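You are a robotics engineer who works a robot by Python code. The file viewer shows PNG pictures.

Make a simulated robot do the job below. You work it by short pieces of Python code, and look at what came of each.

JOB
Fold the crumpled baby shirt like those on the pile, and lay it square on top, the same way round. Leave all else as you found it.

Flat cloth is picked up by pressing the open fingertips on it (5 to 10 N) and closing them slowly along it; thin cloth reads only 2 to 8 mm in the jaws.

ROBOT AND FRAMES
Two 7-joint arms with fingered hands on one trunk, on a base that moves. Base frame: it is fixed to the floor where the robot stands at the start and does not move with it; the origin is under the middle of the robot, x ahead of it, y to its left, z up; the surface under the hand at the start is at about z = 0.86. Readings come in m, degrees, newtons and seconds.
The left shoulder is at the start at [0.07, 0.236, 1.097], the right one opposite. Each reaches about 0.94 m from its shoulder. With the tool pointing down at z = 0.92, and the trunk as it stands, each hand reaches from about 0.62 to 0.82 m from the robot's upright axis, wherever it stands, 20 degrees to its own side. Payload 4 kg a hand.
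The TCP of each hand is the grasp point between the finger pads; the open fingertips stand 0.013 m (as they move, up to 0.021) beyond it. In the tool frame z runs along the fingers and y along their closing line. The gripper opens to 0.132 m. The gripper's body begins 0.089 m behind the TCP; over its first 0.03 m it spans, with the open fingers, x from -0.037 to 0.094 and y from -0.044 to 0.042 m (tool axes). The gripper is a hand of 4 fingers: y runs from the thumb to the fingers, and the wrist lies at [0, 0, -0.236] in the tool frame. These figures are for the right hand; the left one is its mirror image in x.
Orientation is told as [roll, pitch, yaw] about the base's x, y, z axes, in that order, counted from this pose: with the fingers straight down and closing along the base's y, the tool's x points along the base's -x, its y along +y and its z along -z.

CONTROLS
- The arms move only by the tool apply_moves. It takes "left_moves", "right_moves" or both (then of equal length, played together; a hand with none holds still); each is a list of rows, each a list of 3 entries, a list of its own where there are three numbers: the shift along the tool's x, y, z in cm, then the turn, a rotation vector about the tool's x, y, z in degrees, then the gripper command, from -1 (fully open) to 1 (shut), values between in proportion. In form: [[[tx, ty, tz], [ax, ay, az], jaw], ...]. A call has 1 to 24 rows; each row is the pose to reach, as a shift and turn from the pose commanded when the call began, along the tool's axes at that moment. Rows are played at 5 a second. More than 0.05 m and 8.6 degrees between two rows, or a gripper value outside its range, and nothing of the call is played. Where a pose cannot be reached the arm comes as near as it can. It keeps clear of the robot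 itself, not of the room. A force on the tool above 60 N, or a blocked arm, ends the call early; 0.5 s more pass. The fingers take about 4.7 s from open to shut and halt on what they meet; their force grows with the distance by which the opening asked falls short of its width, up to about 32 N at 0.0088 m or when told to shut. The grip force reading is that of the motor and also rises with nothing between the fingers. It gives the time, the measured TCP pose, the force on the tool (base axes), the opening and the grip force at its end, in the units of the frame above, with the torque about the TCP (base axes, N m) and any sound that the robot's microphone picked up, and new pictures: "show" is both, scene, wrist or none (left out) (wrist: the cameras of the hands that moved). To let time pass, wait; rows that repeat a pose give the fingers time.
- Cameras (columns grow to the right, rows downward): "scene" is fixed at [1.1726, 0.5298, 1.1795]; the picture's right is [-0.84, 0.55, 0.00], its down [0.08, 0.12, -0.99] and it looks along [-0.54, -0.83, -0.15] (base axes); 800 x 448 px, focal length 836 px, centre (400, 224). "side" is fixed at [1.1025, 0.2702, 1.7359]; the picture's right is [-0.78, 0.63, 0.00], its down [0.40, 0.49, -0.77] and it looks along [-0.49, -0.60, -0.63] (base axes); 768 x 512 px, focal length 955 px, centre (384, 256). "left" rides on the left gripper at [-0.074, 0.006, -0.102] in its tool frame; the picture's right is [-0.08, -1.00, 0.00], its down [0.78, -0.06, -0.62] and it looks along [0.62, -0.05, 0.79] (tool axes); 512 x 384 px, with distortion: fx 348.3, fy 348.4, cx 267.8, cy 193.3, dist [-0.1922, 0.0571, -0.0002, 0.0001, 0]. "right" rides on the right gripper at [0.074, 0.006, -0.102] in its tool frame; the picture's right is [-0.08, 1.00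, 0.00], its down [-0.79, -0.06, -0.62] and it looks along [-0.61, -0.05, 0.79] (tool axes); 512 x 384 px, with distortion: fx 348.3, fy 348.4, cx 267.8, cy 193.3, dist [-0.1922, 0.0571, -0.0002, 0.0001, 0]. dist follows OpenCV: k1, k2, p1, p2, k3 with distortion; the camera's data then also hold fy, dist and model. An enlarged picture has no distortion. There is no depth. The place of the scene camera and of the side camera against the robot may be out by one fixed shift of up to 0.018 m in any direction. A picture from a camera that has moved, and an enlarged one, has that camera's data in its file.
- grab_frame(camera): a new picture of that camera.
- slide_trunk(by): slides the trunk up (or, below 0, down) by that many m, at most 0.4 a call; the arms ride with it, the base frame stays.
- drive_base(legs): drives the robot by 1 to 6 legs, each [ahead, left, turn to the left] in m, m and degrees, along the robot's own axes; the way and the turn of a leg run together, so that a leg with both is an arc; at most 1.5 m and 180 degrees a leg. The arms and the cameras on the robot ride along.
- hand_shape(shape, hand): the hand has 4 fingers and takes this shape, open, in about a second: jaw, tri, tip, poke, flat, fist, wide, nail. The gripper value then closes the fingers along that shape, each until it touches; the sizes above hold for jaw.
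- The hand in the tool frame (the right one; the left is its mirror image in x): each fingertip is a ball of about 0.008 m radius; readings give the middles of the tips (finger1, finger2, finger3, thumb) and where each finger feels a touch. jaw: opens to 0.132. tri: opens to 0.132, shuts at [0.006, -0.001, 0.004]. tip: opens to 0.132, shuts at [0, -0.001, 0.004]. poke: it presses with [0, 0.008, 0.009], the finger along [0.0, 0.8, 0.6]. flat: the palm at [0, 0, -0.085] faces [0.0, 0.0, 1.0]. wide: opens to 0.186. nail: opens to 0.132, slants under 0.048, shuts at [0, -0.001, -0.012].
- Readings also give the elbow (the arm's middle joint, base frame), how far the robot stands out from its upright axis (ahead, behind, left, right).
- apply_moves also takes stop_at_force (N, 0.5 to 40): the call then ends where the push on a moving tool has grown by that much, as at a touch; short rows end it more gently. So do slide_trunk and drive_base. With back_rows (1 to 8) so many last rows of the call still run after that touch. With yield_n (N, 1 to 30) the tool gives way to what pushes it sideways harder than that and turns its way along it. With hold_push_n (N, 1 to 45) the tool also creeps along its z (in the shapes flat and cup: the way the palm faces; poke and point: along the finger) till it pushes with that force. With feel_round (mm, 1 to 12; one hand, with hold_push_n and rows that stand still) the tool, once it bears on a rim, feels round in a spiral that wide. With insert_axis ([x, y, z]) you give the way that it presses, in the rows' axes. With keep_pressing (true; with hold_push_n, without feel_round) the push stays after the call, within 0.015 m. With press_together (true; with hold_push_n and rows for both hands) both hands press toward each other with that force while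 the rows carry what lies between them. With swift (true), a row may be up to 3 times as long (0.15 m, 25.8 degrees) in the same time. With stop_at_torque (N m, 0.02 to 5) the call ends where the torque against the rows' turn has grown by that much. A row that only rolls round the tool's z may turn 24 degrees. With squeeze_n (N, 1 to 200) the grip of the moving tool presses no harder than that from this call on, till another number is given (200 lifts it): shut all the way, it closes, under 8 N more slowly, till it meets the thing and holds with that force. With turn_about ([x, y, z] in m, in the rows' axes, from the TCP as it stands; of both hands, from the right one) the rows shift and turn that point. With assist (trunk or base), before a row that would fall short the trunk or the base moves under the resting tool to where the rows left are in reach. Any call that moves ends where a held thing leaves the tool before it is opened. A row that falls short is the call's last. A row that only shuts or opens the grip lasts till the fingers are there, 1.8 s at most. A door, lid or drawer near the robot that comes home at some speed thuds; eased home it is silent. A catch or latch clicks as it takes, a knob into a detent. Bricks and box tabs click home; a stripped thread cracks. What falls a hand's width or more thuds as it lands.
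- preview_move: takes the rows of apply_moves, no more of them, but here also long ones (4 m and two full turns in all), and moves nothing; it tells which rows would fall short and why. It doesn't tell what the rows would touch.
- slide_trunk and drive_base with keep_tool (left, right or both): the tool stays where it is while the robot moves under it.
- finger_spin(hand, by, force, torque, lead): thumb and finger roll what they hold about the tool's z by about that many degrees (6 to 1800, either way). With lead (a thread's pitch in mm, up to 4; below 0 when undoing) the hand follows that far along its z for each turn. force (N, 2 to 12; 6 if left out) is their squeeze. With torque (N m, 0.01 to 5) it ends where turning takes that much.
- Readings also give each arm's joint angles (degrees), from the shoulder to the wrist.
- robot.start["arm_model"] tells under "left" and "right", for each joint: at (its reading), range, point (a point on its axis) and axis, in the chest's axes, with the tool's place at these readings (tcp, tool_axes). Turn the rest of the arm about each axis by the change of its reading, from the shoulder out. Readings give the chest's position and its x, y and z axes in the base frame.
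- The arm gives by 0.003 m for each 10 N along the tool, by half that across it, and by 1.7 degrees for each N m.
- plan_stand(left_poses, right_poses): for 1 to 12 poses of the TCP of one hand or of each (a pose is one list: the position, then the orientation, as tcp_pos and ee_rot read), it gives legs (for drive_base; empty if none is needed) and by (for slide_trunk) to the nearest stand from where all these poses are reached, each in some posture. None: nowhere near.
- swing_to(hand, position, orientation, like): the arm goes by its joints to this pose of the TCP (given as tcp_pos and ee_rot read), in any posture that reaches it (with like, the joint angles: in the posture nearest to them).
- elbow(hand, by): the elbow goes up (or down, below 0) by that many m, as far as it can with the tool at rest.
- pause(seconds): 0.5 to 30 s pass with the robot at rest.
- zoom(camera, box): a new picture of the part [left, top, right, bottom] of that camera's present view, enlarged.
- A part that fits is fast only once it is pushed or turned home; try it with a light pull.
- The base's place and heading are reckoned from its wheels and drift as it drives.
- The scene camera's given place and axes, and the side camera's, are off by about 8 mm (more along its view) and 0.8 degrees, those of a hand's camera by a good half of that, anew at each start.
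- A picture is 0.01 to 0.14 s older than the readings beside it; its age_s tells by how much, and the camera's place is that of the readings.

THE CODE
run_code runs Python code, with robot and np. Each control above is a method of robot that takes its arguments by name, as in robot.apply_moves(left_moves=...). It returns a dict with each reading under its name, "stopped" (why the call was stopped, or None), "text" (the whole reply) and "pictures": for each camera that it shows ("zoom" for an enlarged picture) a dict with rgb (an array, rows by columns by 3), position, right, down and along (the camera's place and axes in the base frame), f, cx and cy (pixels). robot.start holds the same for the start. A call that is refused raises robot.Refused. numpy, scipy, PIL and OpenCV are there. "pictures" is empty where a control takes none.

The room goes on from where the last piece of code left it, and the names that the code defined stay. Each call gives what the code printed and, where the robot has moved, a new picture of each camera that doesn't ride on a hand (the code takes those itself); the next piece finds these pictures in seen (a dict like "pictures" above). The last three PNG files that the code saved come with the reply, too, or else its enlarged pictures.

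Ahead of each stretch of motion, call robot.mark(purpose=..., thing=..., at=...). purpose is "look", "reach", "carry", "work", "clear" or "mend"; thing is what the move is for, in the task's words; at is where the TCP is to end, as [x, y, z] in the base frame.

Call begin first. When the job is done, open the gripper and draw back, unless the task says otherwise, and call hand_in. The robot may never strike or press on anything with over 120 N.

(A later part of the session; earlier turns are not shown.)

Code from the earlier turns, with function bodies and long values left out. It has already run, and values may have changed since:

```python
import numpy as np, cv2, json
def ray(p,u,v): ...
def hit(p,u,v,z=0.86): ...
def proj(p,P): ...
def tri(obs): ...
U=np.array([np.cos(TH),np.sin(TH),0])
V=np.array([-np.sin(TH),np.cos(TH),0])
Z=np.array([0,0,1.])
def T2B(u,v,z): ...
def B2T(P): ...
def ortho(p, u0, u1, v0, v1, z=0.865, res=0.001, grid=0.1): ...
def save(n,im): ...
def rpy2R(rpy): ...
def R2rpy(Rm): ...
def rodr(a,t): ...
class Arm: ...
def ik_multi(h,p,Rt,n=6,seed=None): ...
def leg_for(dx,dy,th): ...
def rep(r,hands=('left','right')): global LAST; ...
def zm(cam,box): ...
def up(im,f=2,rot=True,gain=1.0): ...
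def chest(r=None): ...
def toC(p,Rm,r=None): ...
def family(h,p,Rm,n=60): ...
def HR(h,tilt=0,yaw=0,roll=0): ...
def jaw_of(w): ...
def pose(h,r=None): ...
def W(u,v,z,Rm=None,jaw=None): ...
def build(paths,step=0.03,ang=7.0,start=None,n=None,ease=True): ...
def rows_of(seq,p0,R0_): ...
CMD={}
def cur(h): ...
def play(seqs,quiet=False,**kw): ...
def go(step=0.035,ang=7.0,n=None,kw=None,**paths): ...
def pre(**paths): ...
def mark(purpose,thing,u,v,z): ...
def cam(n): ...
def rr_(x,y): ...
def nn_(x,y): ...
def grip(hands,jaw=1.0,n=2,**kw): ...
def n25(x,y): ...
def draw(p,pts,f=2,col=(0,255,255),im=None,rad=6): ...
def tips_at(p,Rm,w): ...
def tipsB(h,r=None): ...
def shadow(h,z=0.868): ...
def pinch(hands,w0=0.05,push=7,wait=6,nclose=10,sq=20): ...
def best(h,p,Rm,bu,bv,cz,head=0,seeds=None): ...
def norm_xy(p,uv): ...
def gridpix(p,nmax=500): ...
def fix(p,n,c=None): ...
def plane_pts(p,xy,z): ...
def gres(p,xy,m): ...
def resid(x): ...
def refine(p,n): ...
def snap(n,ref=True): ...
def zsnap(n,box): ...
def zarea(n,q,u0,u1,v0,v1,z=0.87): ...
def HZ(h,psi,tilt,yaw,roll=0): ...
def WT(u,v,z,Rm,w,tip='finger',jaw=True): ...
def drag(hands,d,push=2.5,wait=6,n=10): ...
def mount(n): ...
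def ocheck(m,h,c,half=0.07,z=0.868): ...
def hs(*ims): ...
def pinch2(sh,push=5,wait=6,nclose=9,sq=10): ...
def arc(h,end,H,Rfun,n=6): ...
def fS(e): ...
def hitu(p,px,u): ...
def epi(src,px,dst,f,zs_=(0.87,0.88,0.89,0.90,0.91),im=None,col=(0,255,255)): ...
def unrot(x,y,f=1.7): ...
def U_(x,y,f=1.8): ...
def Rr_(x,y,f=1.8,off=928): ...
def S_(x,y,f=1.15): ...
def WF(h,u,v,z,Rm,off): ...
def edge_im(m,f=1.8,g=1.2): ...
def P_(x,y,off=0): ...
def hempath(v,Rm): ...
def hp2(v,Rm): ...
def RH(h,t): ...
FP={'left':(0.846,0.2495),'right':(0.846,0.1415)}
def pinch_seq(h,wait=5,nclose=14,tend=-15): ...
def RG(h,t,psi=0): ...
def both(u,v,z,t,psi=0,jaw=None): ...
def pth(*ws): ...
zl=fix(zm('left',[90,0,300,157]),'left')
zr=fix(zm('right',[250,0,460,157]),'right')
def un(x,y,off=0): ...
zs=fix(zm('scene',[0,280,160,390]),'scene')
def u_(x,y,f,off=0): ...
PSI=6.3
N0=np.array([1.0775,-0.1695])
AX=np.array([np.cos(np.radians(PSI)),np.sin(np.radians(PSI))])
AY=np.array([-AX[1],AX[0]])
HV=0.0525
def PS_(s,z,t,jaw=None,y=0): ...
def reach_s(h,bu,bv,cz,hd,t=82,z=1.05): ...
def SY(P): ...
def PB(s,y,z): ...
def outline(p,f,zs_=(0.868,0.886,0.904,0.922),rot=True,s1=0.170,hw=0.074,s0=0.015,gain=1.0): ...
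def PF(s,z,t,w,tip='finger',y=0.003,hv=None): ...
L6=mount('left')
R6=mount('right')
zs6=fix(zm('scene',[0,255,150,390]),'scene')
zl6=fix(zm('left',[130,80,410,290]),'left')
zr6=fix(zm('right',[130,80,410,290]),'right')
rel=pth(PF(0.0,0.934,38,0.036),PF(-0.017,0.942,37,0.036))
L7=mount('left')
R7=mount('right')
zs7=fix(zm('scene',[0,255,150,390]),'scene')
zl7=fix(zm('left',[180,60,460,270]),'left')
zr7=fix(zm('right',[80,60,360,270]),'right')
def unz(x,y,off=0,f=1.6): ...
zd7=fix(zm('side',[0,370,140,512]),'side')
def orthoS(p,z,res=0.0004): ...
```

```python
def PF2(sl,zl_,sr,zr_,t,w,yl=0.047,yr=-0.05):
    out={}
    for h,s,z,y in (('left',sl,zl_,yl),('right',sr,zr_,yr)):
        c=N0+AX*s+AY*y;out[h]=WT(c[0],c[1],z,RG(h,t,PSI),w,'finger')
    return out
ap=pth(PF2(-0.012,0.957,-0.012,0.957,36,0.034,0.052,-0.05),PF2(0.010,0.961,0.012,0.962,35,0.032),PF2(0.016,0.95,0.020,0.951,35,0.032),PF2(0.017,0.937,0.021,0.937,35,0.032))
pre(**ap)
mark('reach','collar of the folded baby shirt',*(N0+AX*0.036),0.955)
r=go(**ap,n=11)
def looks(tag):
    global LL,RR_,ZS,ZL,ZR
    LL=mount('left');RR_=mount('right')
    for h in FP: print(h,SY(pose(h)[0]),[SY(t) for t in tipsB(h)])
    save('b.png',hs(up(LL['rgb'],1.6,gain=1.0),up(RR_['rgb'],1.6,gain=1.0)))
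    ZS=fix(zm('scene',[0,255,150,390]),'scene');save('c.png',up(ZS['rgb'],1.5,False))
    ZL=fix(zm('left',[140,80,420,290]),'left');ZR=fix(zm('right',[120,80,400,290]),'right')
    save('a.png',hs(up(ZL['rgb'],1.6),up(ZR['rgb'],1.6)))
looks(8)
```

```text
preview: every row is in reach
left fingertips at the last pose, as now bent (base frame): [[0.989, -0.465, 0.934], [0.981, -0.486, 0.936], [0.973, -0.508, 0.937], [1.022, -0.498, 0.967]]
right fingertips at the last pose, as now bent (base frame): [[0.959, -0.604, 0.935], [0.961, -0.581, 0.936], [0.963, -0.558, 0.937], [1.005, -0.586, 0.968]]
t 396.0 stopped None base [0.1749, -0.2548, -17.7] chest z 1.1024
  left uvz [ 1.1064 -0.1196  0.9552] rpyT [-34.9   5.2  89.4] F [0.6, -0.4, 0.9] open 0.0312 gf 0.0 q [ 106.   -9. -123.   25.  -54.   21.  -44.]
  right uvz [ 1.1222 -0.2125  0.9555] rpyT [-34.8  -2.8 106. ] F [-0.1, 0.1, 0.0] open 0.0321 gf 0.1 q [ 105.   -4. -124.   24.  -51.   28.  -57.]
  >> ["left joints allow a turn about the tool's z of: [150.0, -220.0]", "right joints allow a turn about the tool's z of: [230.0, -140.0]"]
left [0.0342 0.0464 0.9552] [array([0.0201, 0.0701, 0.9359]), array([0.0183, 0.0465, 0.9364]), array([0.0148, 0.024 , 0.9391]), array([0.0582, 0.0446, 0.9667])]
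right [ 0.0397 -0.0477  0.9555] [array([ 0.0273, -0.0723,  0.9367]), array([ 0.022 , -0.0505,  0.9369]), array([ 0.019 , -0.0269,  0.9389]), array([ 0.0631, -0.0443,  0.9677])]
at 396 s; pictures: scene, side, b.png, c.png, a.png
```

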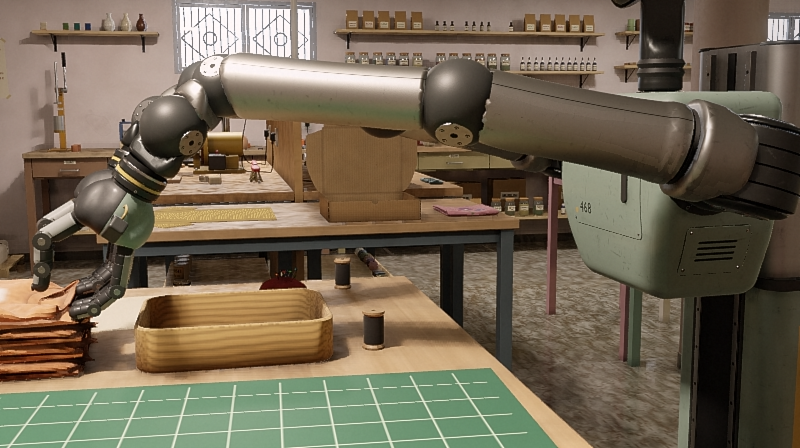

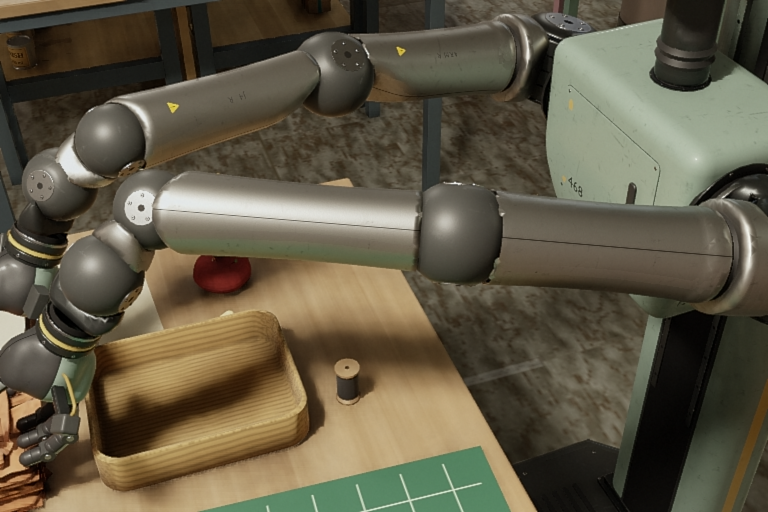

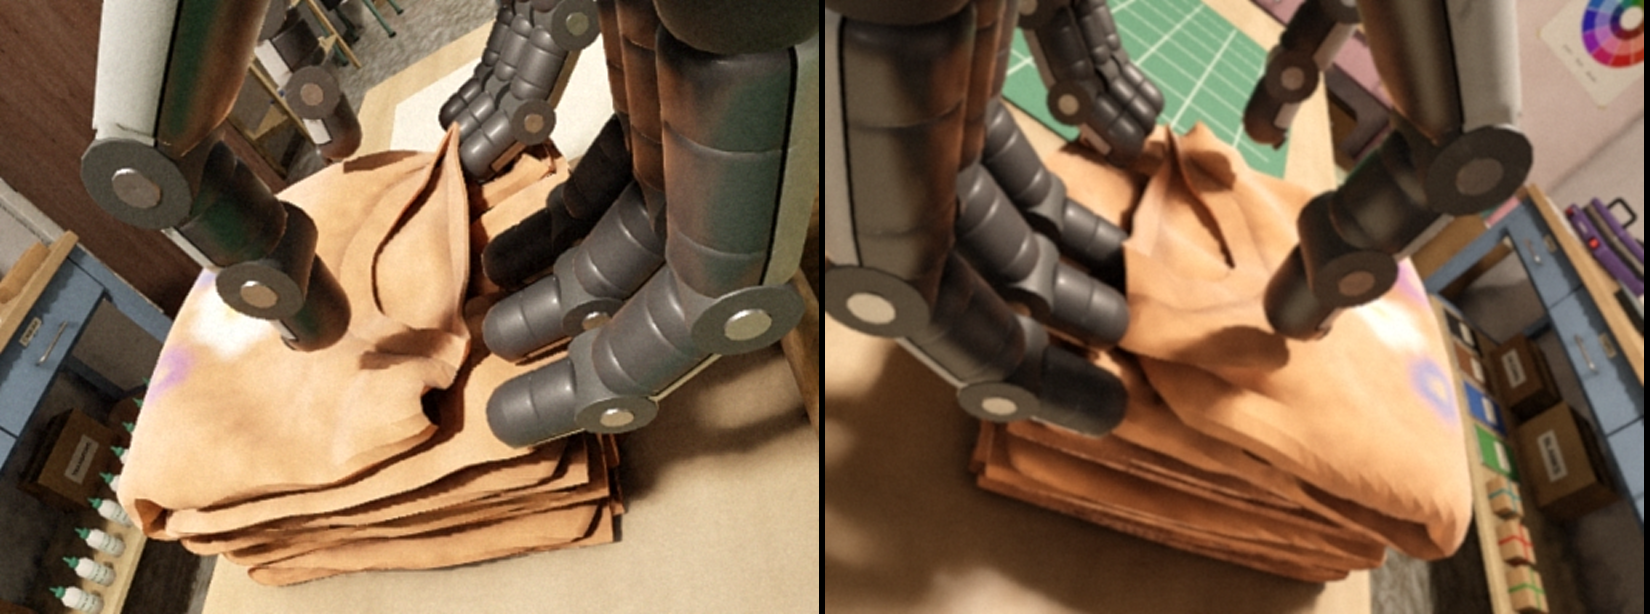

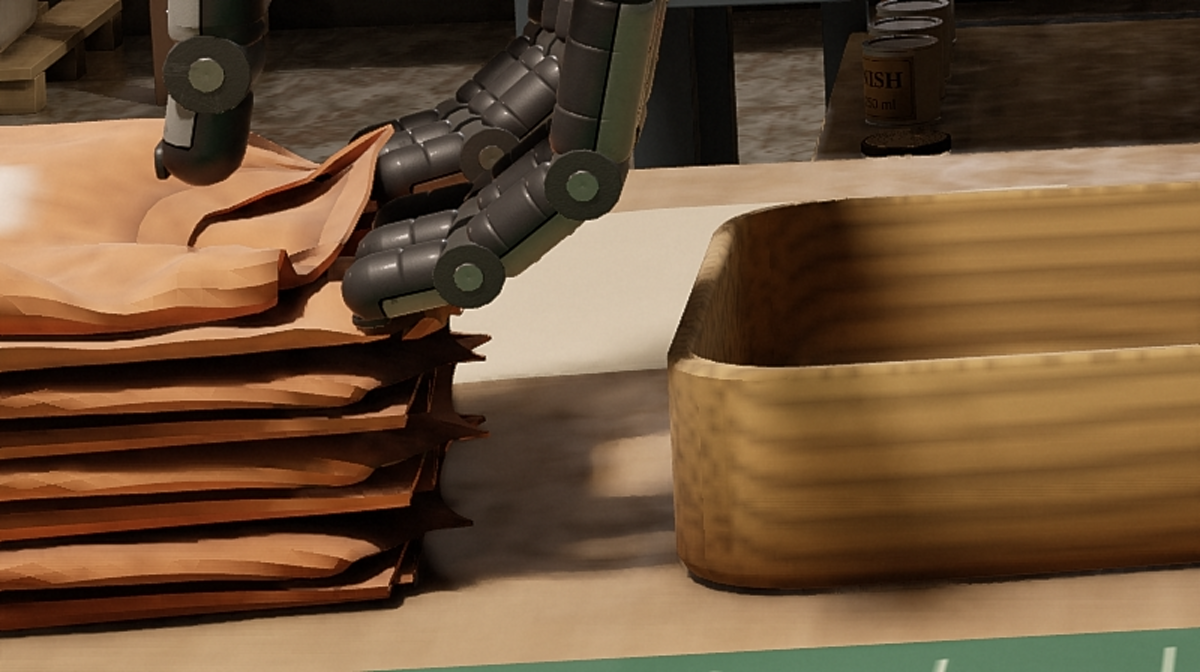

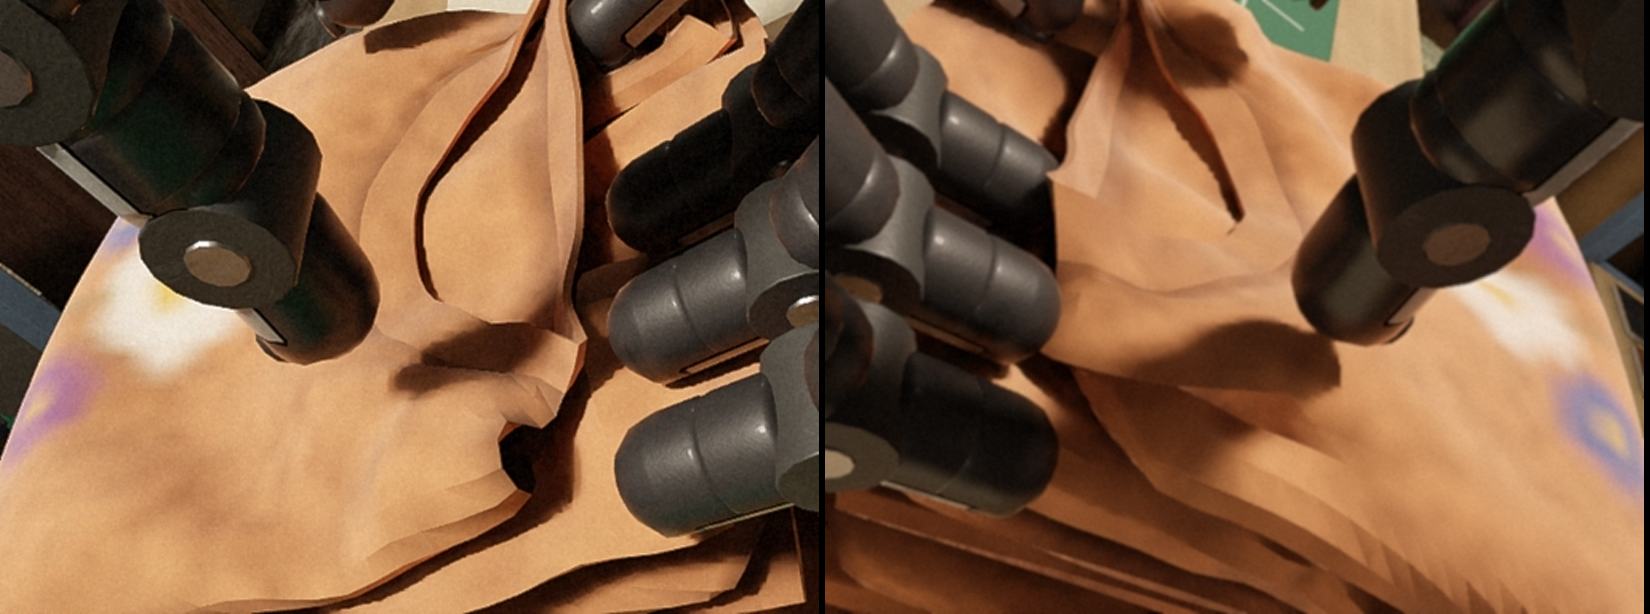

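```python
zl8=fix(zm('left',[170,240,290,330]),'left');zr8=fix(zm('right',[240,260,360,350]),'right')
save('a.png',hs(up(zl8['rgb'],1.6),up(zr8['rgb'],1.6)))
save('b.png',up(fix(zm('scene',[55,270,115,330]),'scene')['rgb'],1.5,False))
for nm,obs in (('NL',[(ZL,*unz(584,343)),(RR_,*un(1167,125,825))]),('NR',[(LL,*un(458,123)),(ZR,*unz(1050,176,825))]),('NR2',[(ZS,*u_(392,127,1.5)),(ZR,*unz(1050,176,825))]),('L shoulder top',[(ZL,*unz(556,414)),(ZS,*u_(283,250,1.5))])):
    X,e=tri(obs);print(nm,SY(X),np.round(e,4))
```

```text
NL [0.0278 0.0508 0.9433] [0.0014 0.0014]
NR [ 0.0196 -0.0375  0.9526] [0.0013 0.0013]
NR2 [ 0.0208 -0.036   0.9518] [0.0005 0.0005]
L shoulder top [0.0373 0.0568 0.9402] [0.0041 0.0041]
at 396 s; pictures: a.png, b.png
```

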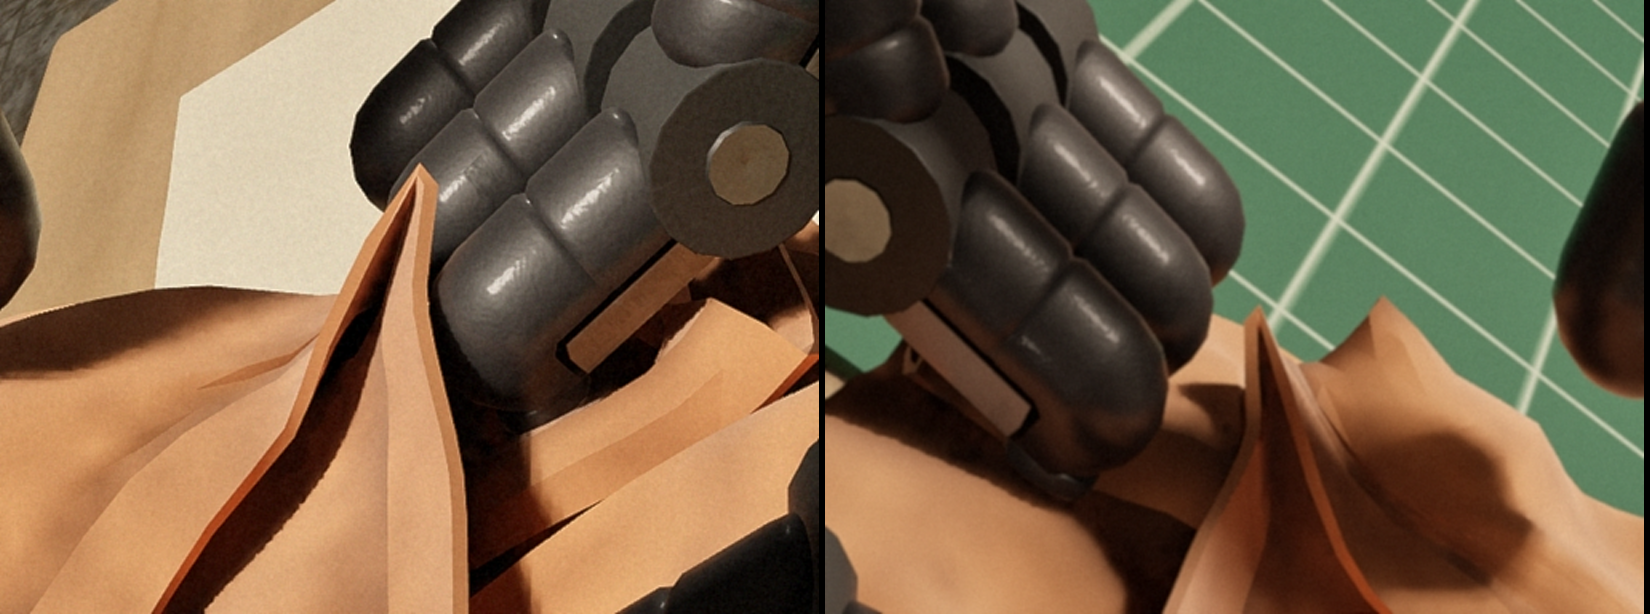

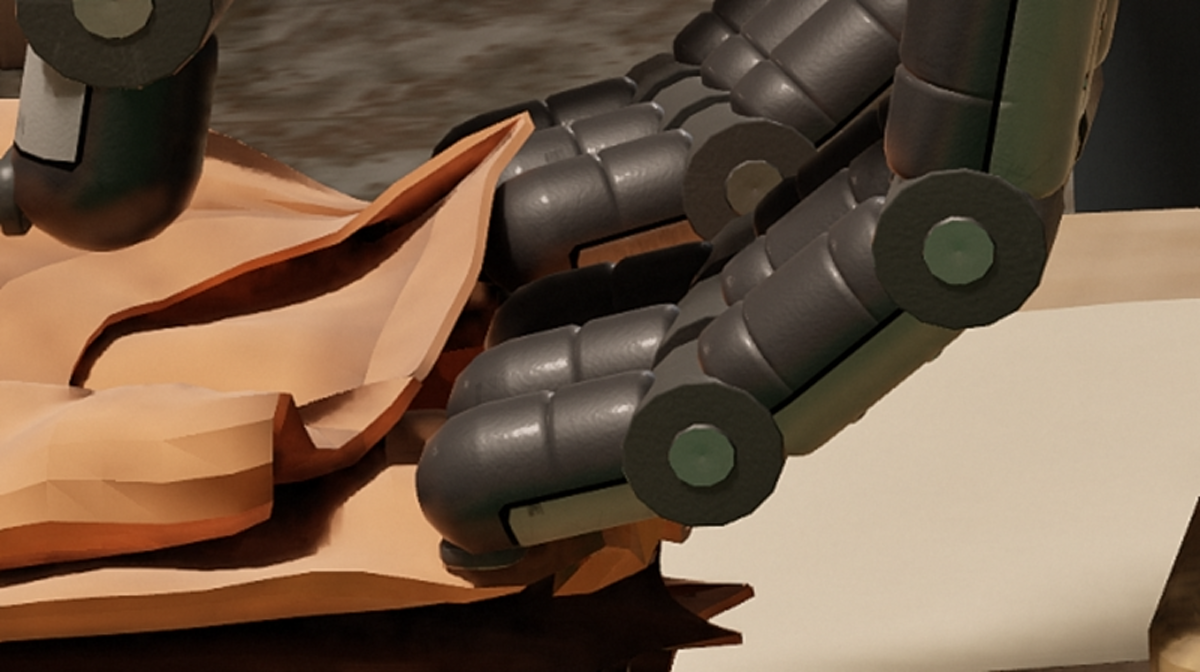

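```python
a1=PF2(0.023,0.9335,0.024,0.9335,37,0.025,0.047,-0.046);a2=PF2(0.031,0.9325,0.029,0.9325,38,0.014,0.047,-0.043);a3=PF2(0.031,0.9325,0.029,0.9325,38,0.001,0.047,-0.043)
a3={h:(w[0],w[1],1.0) for h,w in a3.items()}
ap=pth(a1,a2,a3,a3)
pre(**ap)
mark('reach','collar of the folded baby shirt',*(N0+AX*0.034),0.942)
r=go(**ap,n=11,kw=dict(squeeze_n=7))
looks(9)
```

```text
preview: every row is in reach
left fingertips at the last pose, as now bent (base frame): [[0.992, -0.465, 0.921], [0.985, -0.486, 0.922], [0.976, -0.508, 0.924], [1.021, -0.497, 0.954]]
right fingertips at the last pose, as now bent (base frame): [[0.956, -0.598, 0.922], [0.958, -0.575, 0.922], [0.96, -0.552, 0.923], [0.997, -0.579, 0.954]]
t 399.4 stopped None base [0.1749, -0.2548, -17.7] chest z 1.1023
  left uvz [ 1.1069 -0.1182  0.9417] rpyT [-38.1   4.9  89.6] F [-0.6, 0.4, 2.9] open 0.0 gf 6.6 q [ 106.   -3. -118.   37.  -52.   10.  -41.]
  right uvz [ 1.1132 -0.2084  0.9419] rpyT [-37.9  -1.9 106.1] F [0.0, -0.3, 2.0] open 0.0 gf 6.8 q [ 106.    4. -115.   41.  -50.   12.  -56.]
  >> ["left joints allow a turn about the tool's z of: [150.0, -360.0]", "right joints allow a turn about the tool's z of: [360.0, -140.0]"]
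left [0.0348 0.0478 0.9417] [array([0.0406, 0.0703, 0.9388]), array([0.0312, 0.0474, 0.9316]), array([0.0345, 0.0242, 0.9409]), array([0.0435, 0.0464, 0.9428])]
right [ 0.0312 -0.0426  0.9419] [array([ 0.0368, -0.0652,  0.9379]), array([ 0.0283, -0.0421,  0.9305]), array([ 0.0301, -0.019 ,  0.9397]), array([ 0.0401, -0.0408,  0.9428])]
at 401 s; pictures: scene, side, b.png, c.png, a.png
```

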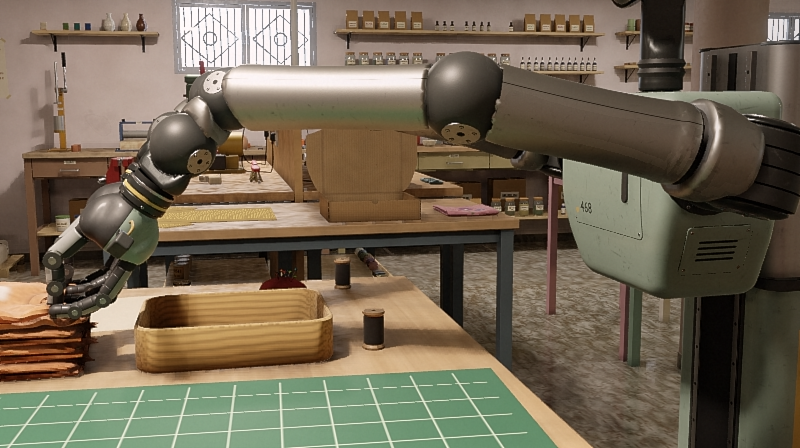

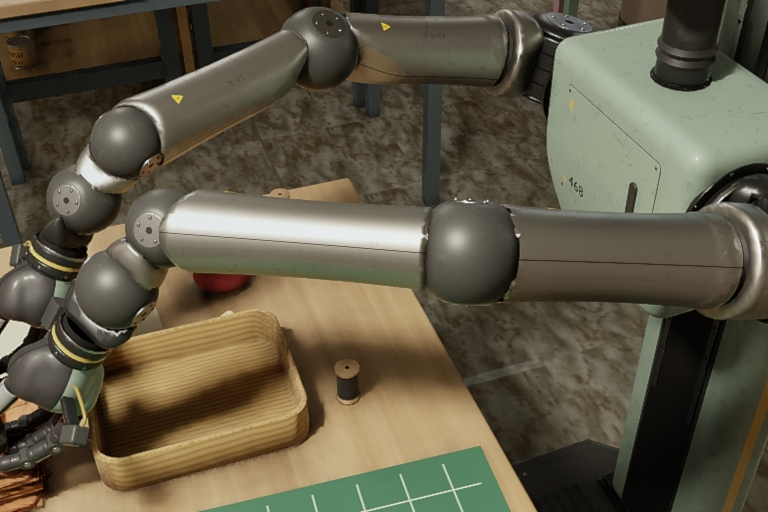

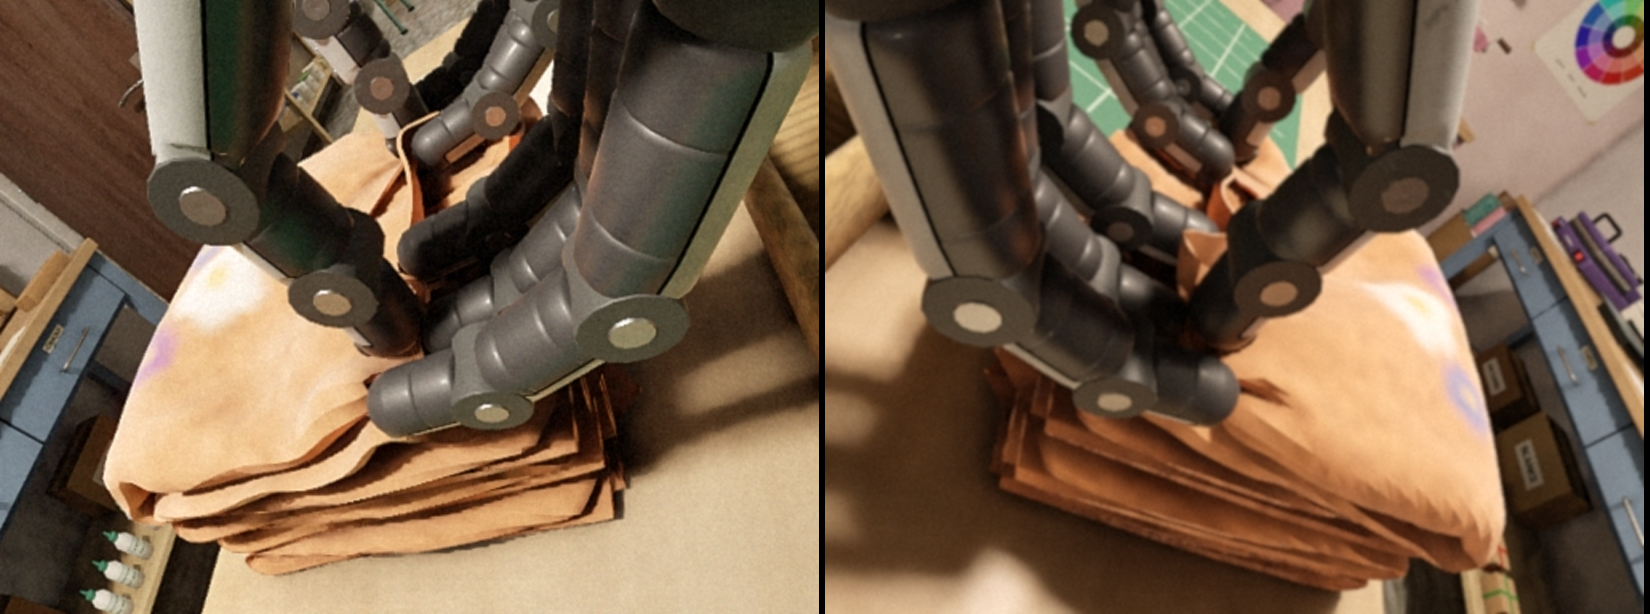

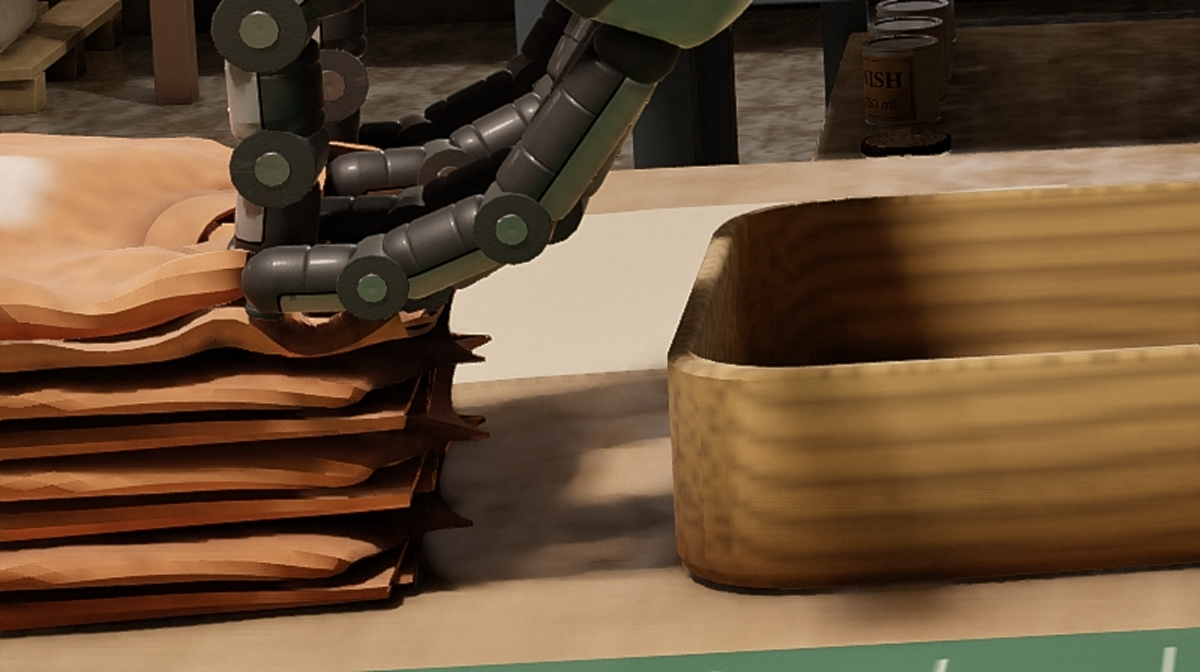

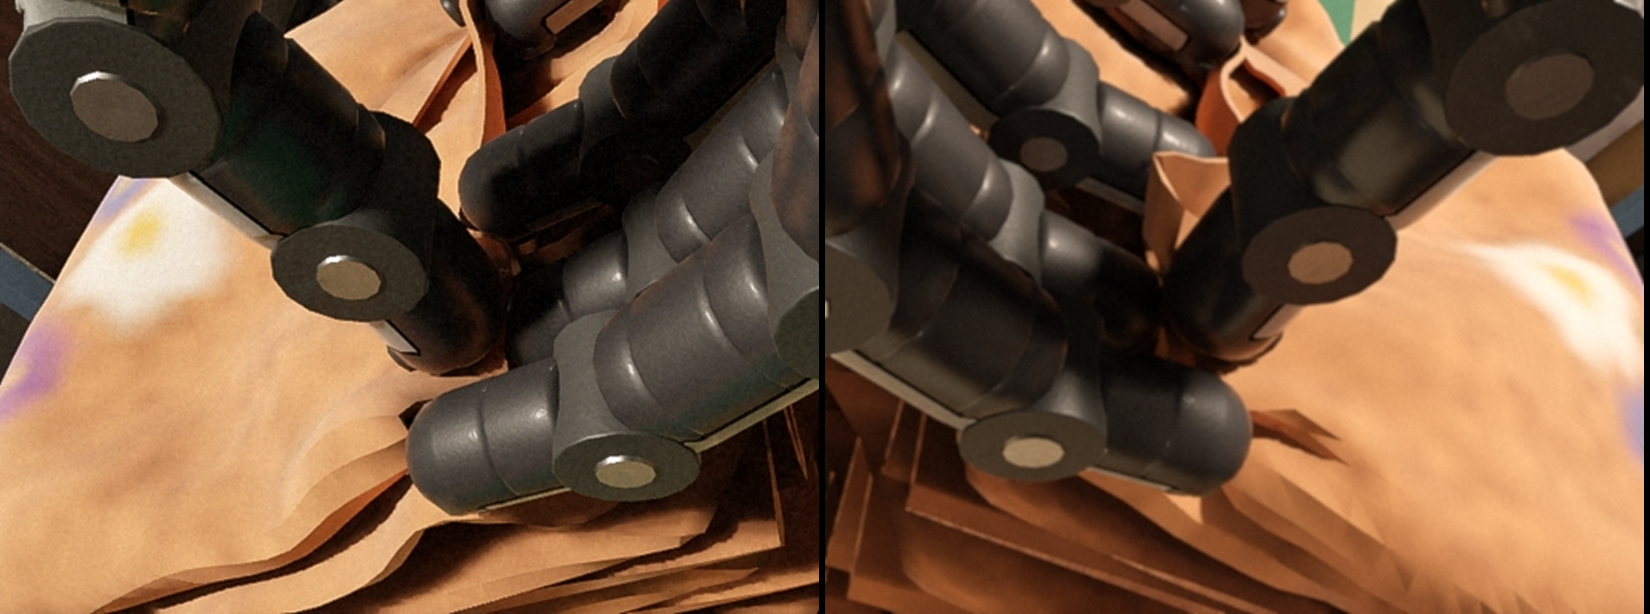

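```python
def PT(sl,zl_,sr,zr_,t,yl,yr,jaw=None):
    out={}
    for h,s,z,y in (('left',sl,zl_,yl),('right',sr,zr_,yr)):
        c=N0+AX*s+AY*y;out[h]=W(c[0],c[1],z,RG(h,t,PSI),jaw)
    return out
CMD.clear()
ap=pth(PT(0.031,0.948,0.028,0.948,39,0.0475,-0.0428),PT(0.018,0.951,0.018,0.951,40,0.047,-0.043))
mark('work','collar of the folded baby shirt',*(N0+AX*0.018),0.951)
r=go(**ap,n=6)
looks(10)
```

```text
t 402.4 stopped None base [0.1749, -0.2548, -17.7] chest z 1.1025
  left uvz [ 1.0902 -0.121   0.9502] rpyT [-39.9   4.4  89.4] F [0.8, -0.3, 0.4] open 0.0 gf 6.9 q [ 109.    2. -115.   49.  -53.    2.  -37.]
  right uvz [ 1.1003 -0.211   0.9503] rpyT [-39.5  -2.  106.1] F [0.3, -0.2, -0.3] open 0.0 gf 6.4 q [ 108.    9. -113.   52.  -49.    6.  -53.]
  >> ["left joints allow a turn about the tool's z of: [160.0, -360.0]", "right joints allow a turn about the tool's z of: [360.0, -140.0]"]
left [0.018  0.0468 0.9502] [array([0.0239, 0.0693, 0.9476]), array([0.0147, 0.0464, 0.94  ]), array([0.0177, 0.0232, 0.9493]), array([0.0253, 0.0456, 0.9512])]
right [ 0.0181 -0.0437  0.9503] [array([ 0.0238, -0.0663,  0.9463]), array([ 0.0155, -0.0432,  0.9388]), array([ 0.0171, -0.0201,  0.9483]), array([ 0.027 , -0.0419,  0.9514])]
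at 403 s; pictures: scene, side, b.png, c.png, a.png
```

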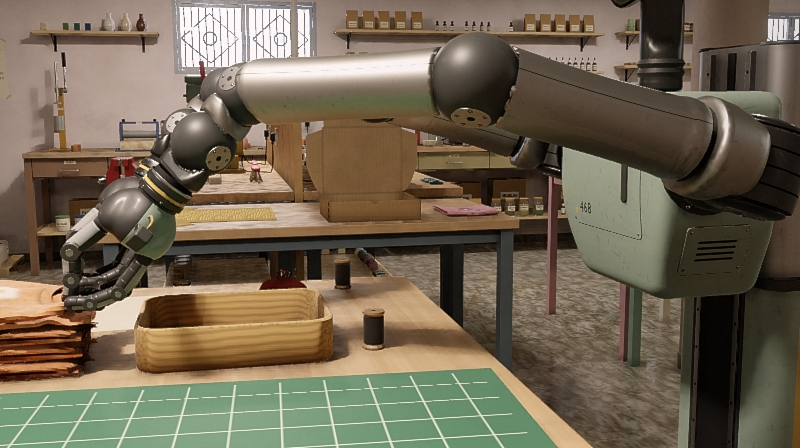

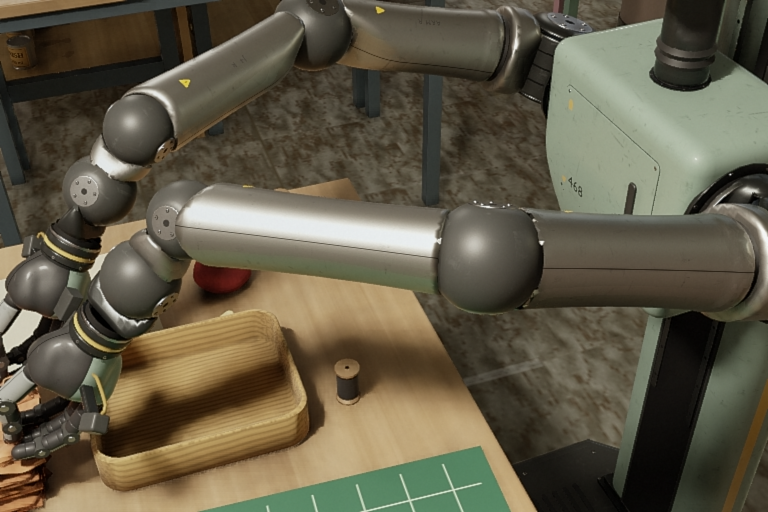

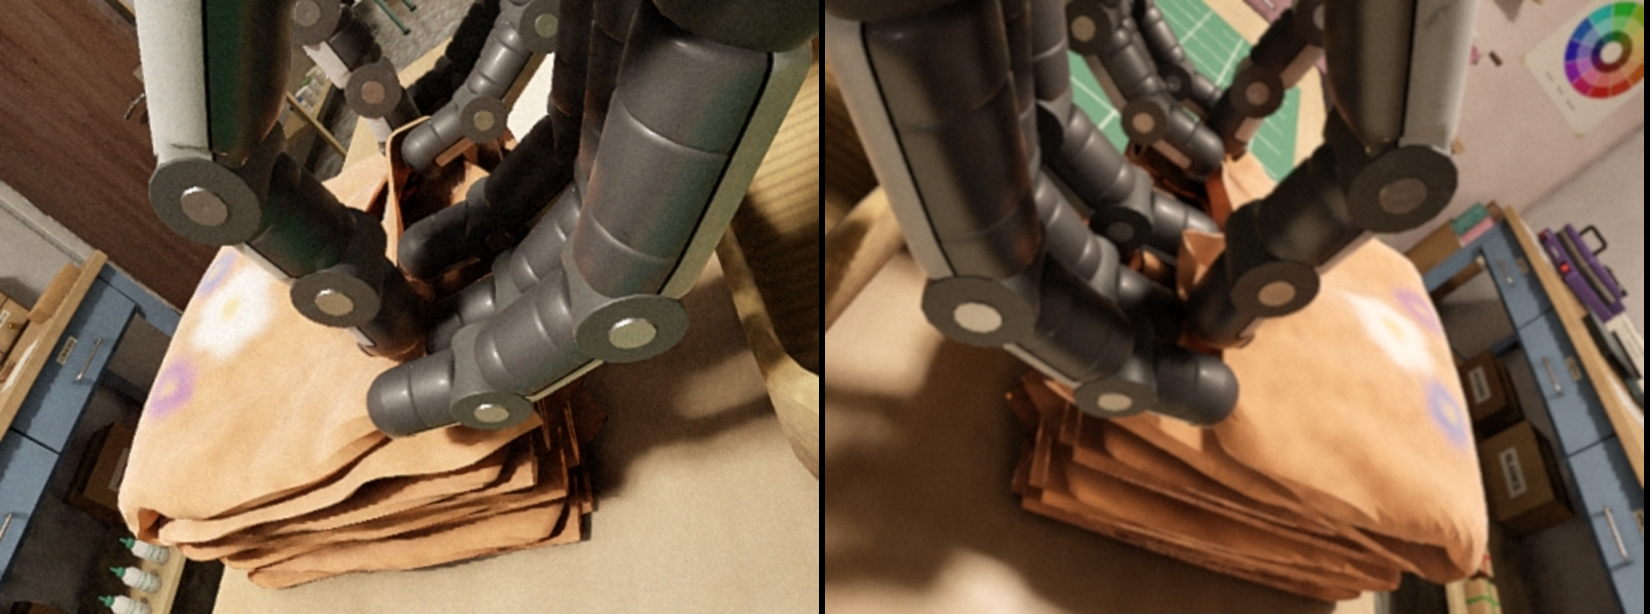

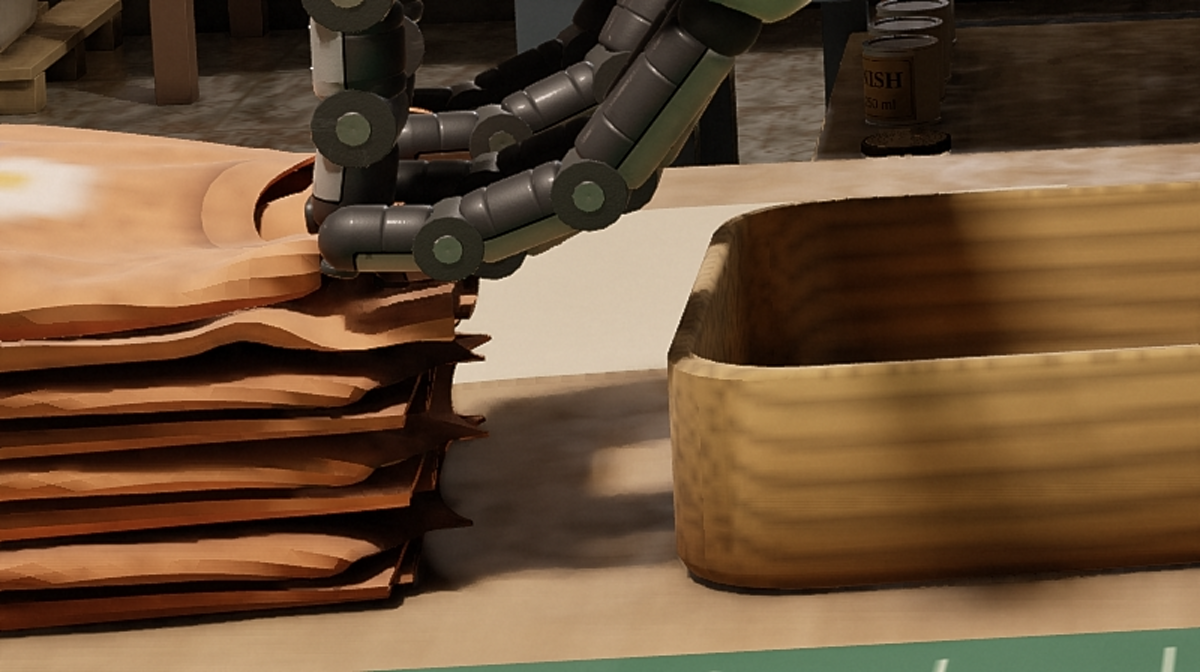

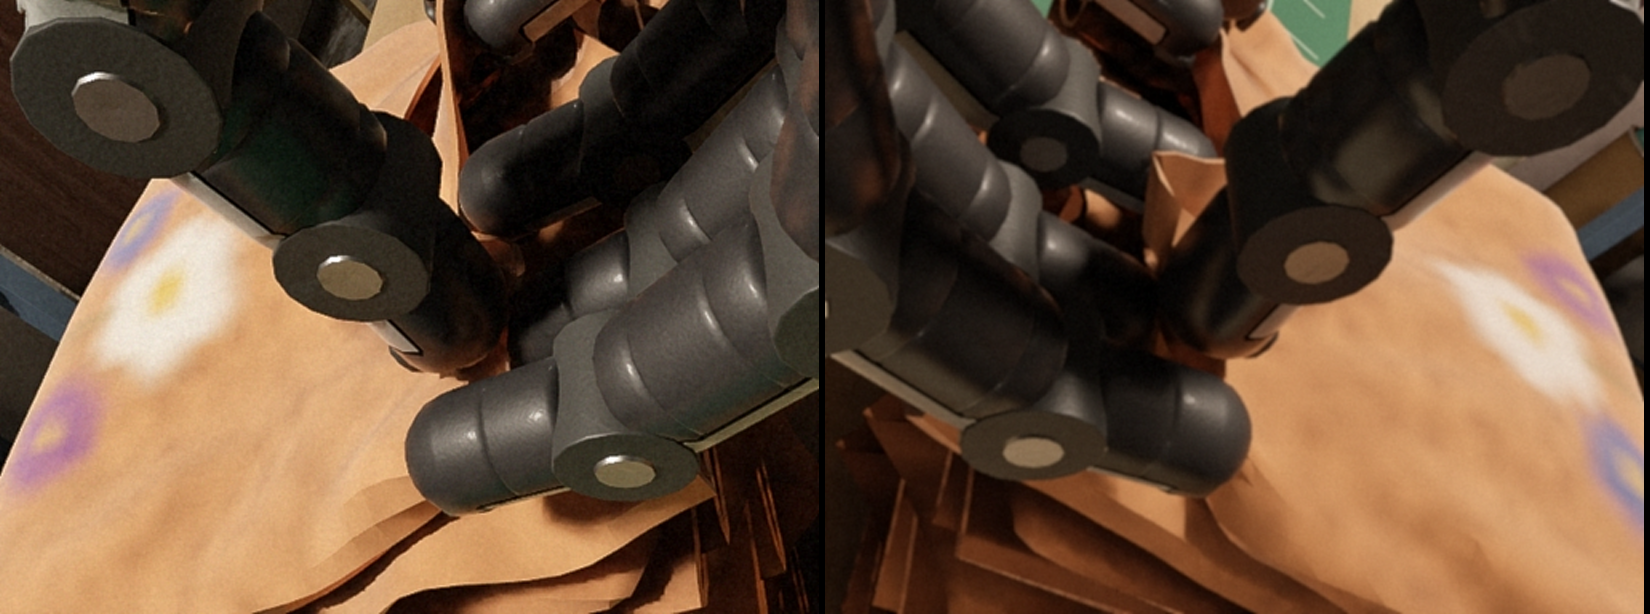

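```python
for nm,obs in (('white LR',[(ZL,*unz(166,290)),(ZR,*unz(1524,323,825))]),('white S+L+R',[(ZL,*unz(166,290)),(ZR,*unz(1524,323,825)),(ZS,*u_(8,180,1.5))]),
  ('purple',[(ZL,*unz(47,437)),(ZR,*unz(1577,292,825))]),('blue',[(ZL,*unz(133,230)),(ZR,*unz(1633,468,825))])):
    X,e=tri(obs);print(nm,SY(X),np.round(e,4))
print('pile white, same method',SY(tri([(zl,*u_(568,234,1.6)),(zr,*u_(1016,233,1.6,825)),(zs,*u_(25,202,1.2))])[0]))
a=fix(zm('left',[300,0,470,128]),'left');b=fix(zm('right',[60,0,230,128]),'right')
save('a.png',hs(outline(a,1.6,hw=0.068),outline(b,1.6,hw=0.068)))
```

```text
white LR [ 0.103  -0.0024  0.9531] [0.0009 0.0009]
white S+L+R [ 0.1046 -0.0021  0.9522] [0.0017 0.0014 0.0017]
purple [0.1304 0.0241 0.9536] [0.001 0.001]
blue [ 0.1216 -0.0309  0.9568] [0.0008 0.0008]
pile white, same method [0.1017 0.0003 0.9158]
at 403 s; pictures: a.png
```

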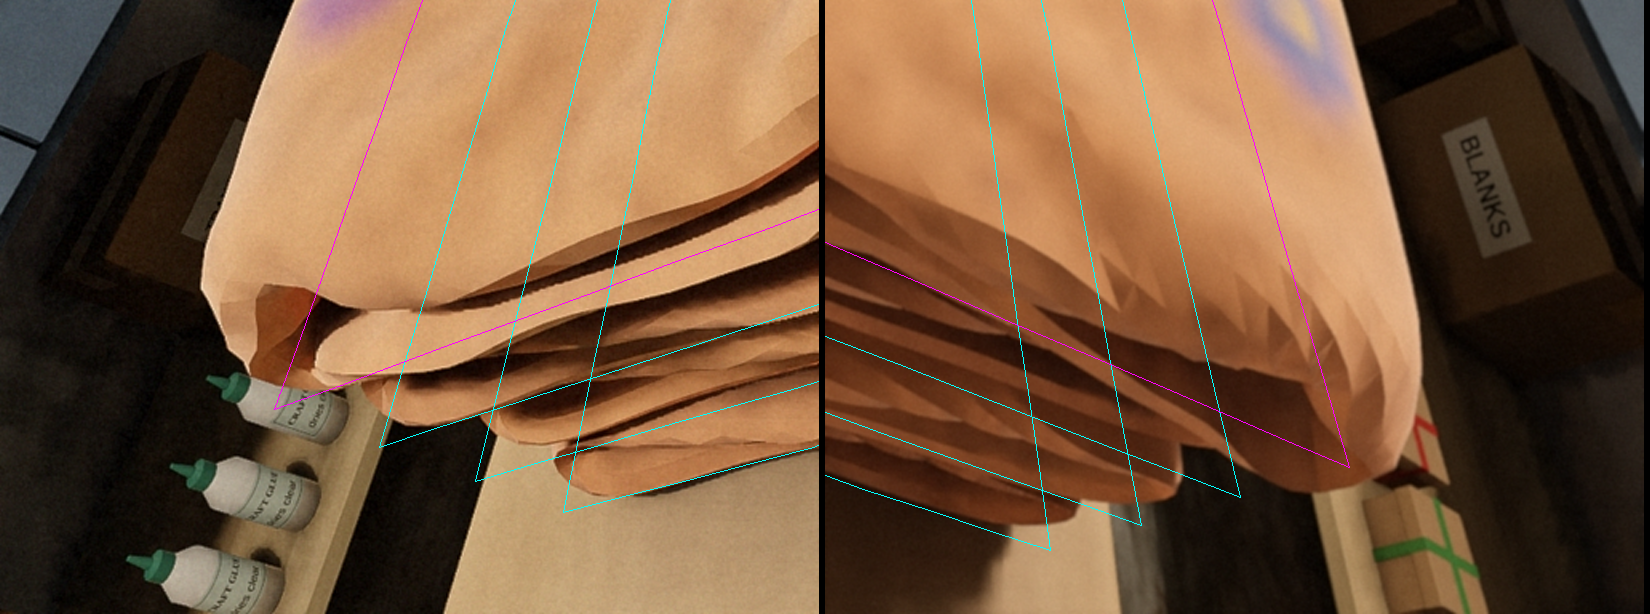

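```python
ap=pth(PT(0.007,0.948,0.012,0.948,40,0.0465,-0.0435),PT(0.002,0.943,0.009,0.943,39,0.046,-0.044))
mark('work','collar of the folded baby shirt',*(N0+AX*0.005),0.943)
r=go(**ap,n=5)
mark('clear','collar of the folded baby shirt',*(N0+AX*-0.004),0.96)
rel=pth(PF2(-0.001,0.934,0.005,0.934,38,0.012,0.046,-0.044),PF2(-0.008,0.935,-0.005,0.935,37,0.026,0.046,-0.044),PF2(-0.02,0.942,-0.02,0.942,37,0.032,0.046,-0.044))
r=go(**rel,n=10)
looks(11)
```

```text
t 404.8 stopped None base [0.1749, -0.2548, -17.7] chest z 1.1025
  left uvz [ 1.0743 -0.1234  0.9426] rpyT [-39.4   4.2  89.5] F [0.9, -0.6, 2.4] open 0.0 gf 7.6 q [ 109.    4. -114.   55.  -54.   -0.  -35.]
  right uvz [ 1.0912 -0.2121  0.9432] rpyT [-39.2  -1.7 106.1] F [0.5, 0.4, 0.5] open 0.0 gf 7.2 q [ 108.   11. -113.   55.  -50.    4.  -52.]
  >> ["left joints allow a turn about the tool's z of: [160.0, -360.0]", "right joints allow a turn about the tool's z of: [360.0, -140.0]"]
t 407.3 stopped None base [0.1749, -0.2548, -17.7] chest z 1.1025
  left uvz [ 1.069  -0.1251  0.96  ] rpyT [-37.1   4.8  89.7] F [0.6, -0.4, 0.5] open 0.0312 gf 0.1 q [ 111.    3. -113.   53.  -57.    4.  -36.]
  right uvz [ 1.0781 -0.2116  0.9601] rpyT [-36.5  -2.6 106. ] F [0.1, 0.2, -0.4] open 0.0312 gf 0.0 q [ 110.   10. -112.   55.  -54.    8.  -52.]
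  >> ["left joints allow a turn about the tool's z of: [160.0, -360.0]", "right joints allow a turn about the tool's z of: [360.0, -140.0]"]
left [-0.0036  0.045   0.96  ] [array([-0.0165,  0.0678,  0.9406]), array([-0.0192,  0.0456,  0.9423]), array([-0.0219,  0.0228,  0.9433]), array([0.018 , 0.044 , 0.9725])]
right [-0.004  -0.0419  0.9601] [array([-0.0163, -0.0666,  0.941 ]), array([-0.0212, -0.0441,  0.9428]), array([-0.0243, -0.0212,  0.943 ]), array([ 0.0181, -0.039 ,  0.9722])]
at 407 s; pictures: scene, side, b.png, c.png, a.png
```

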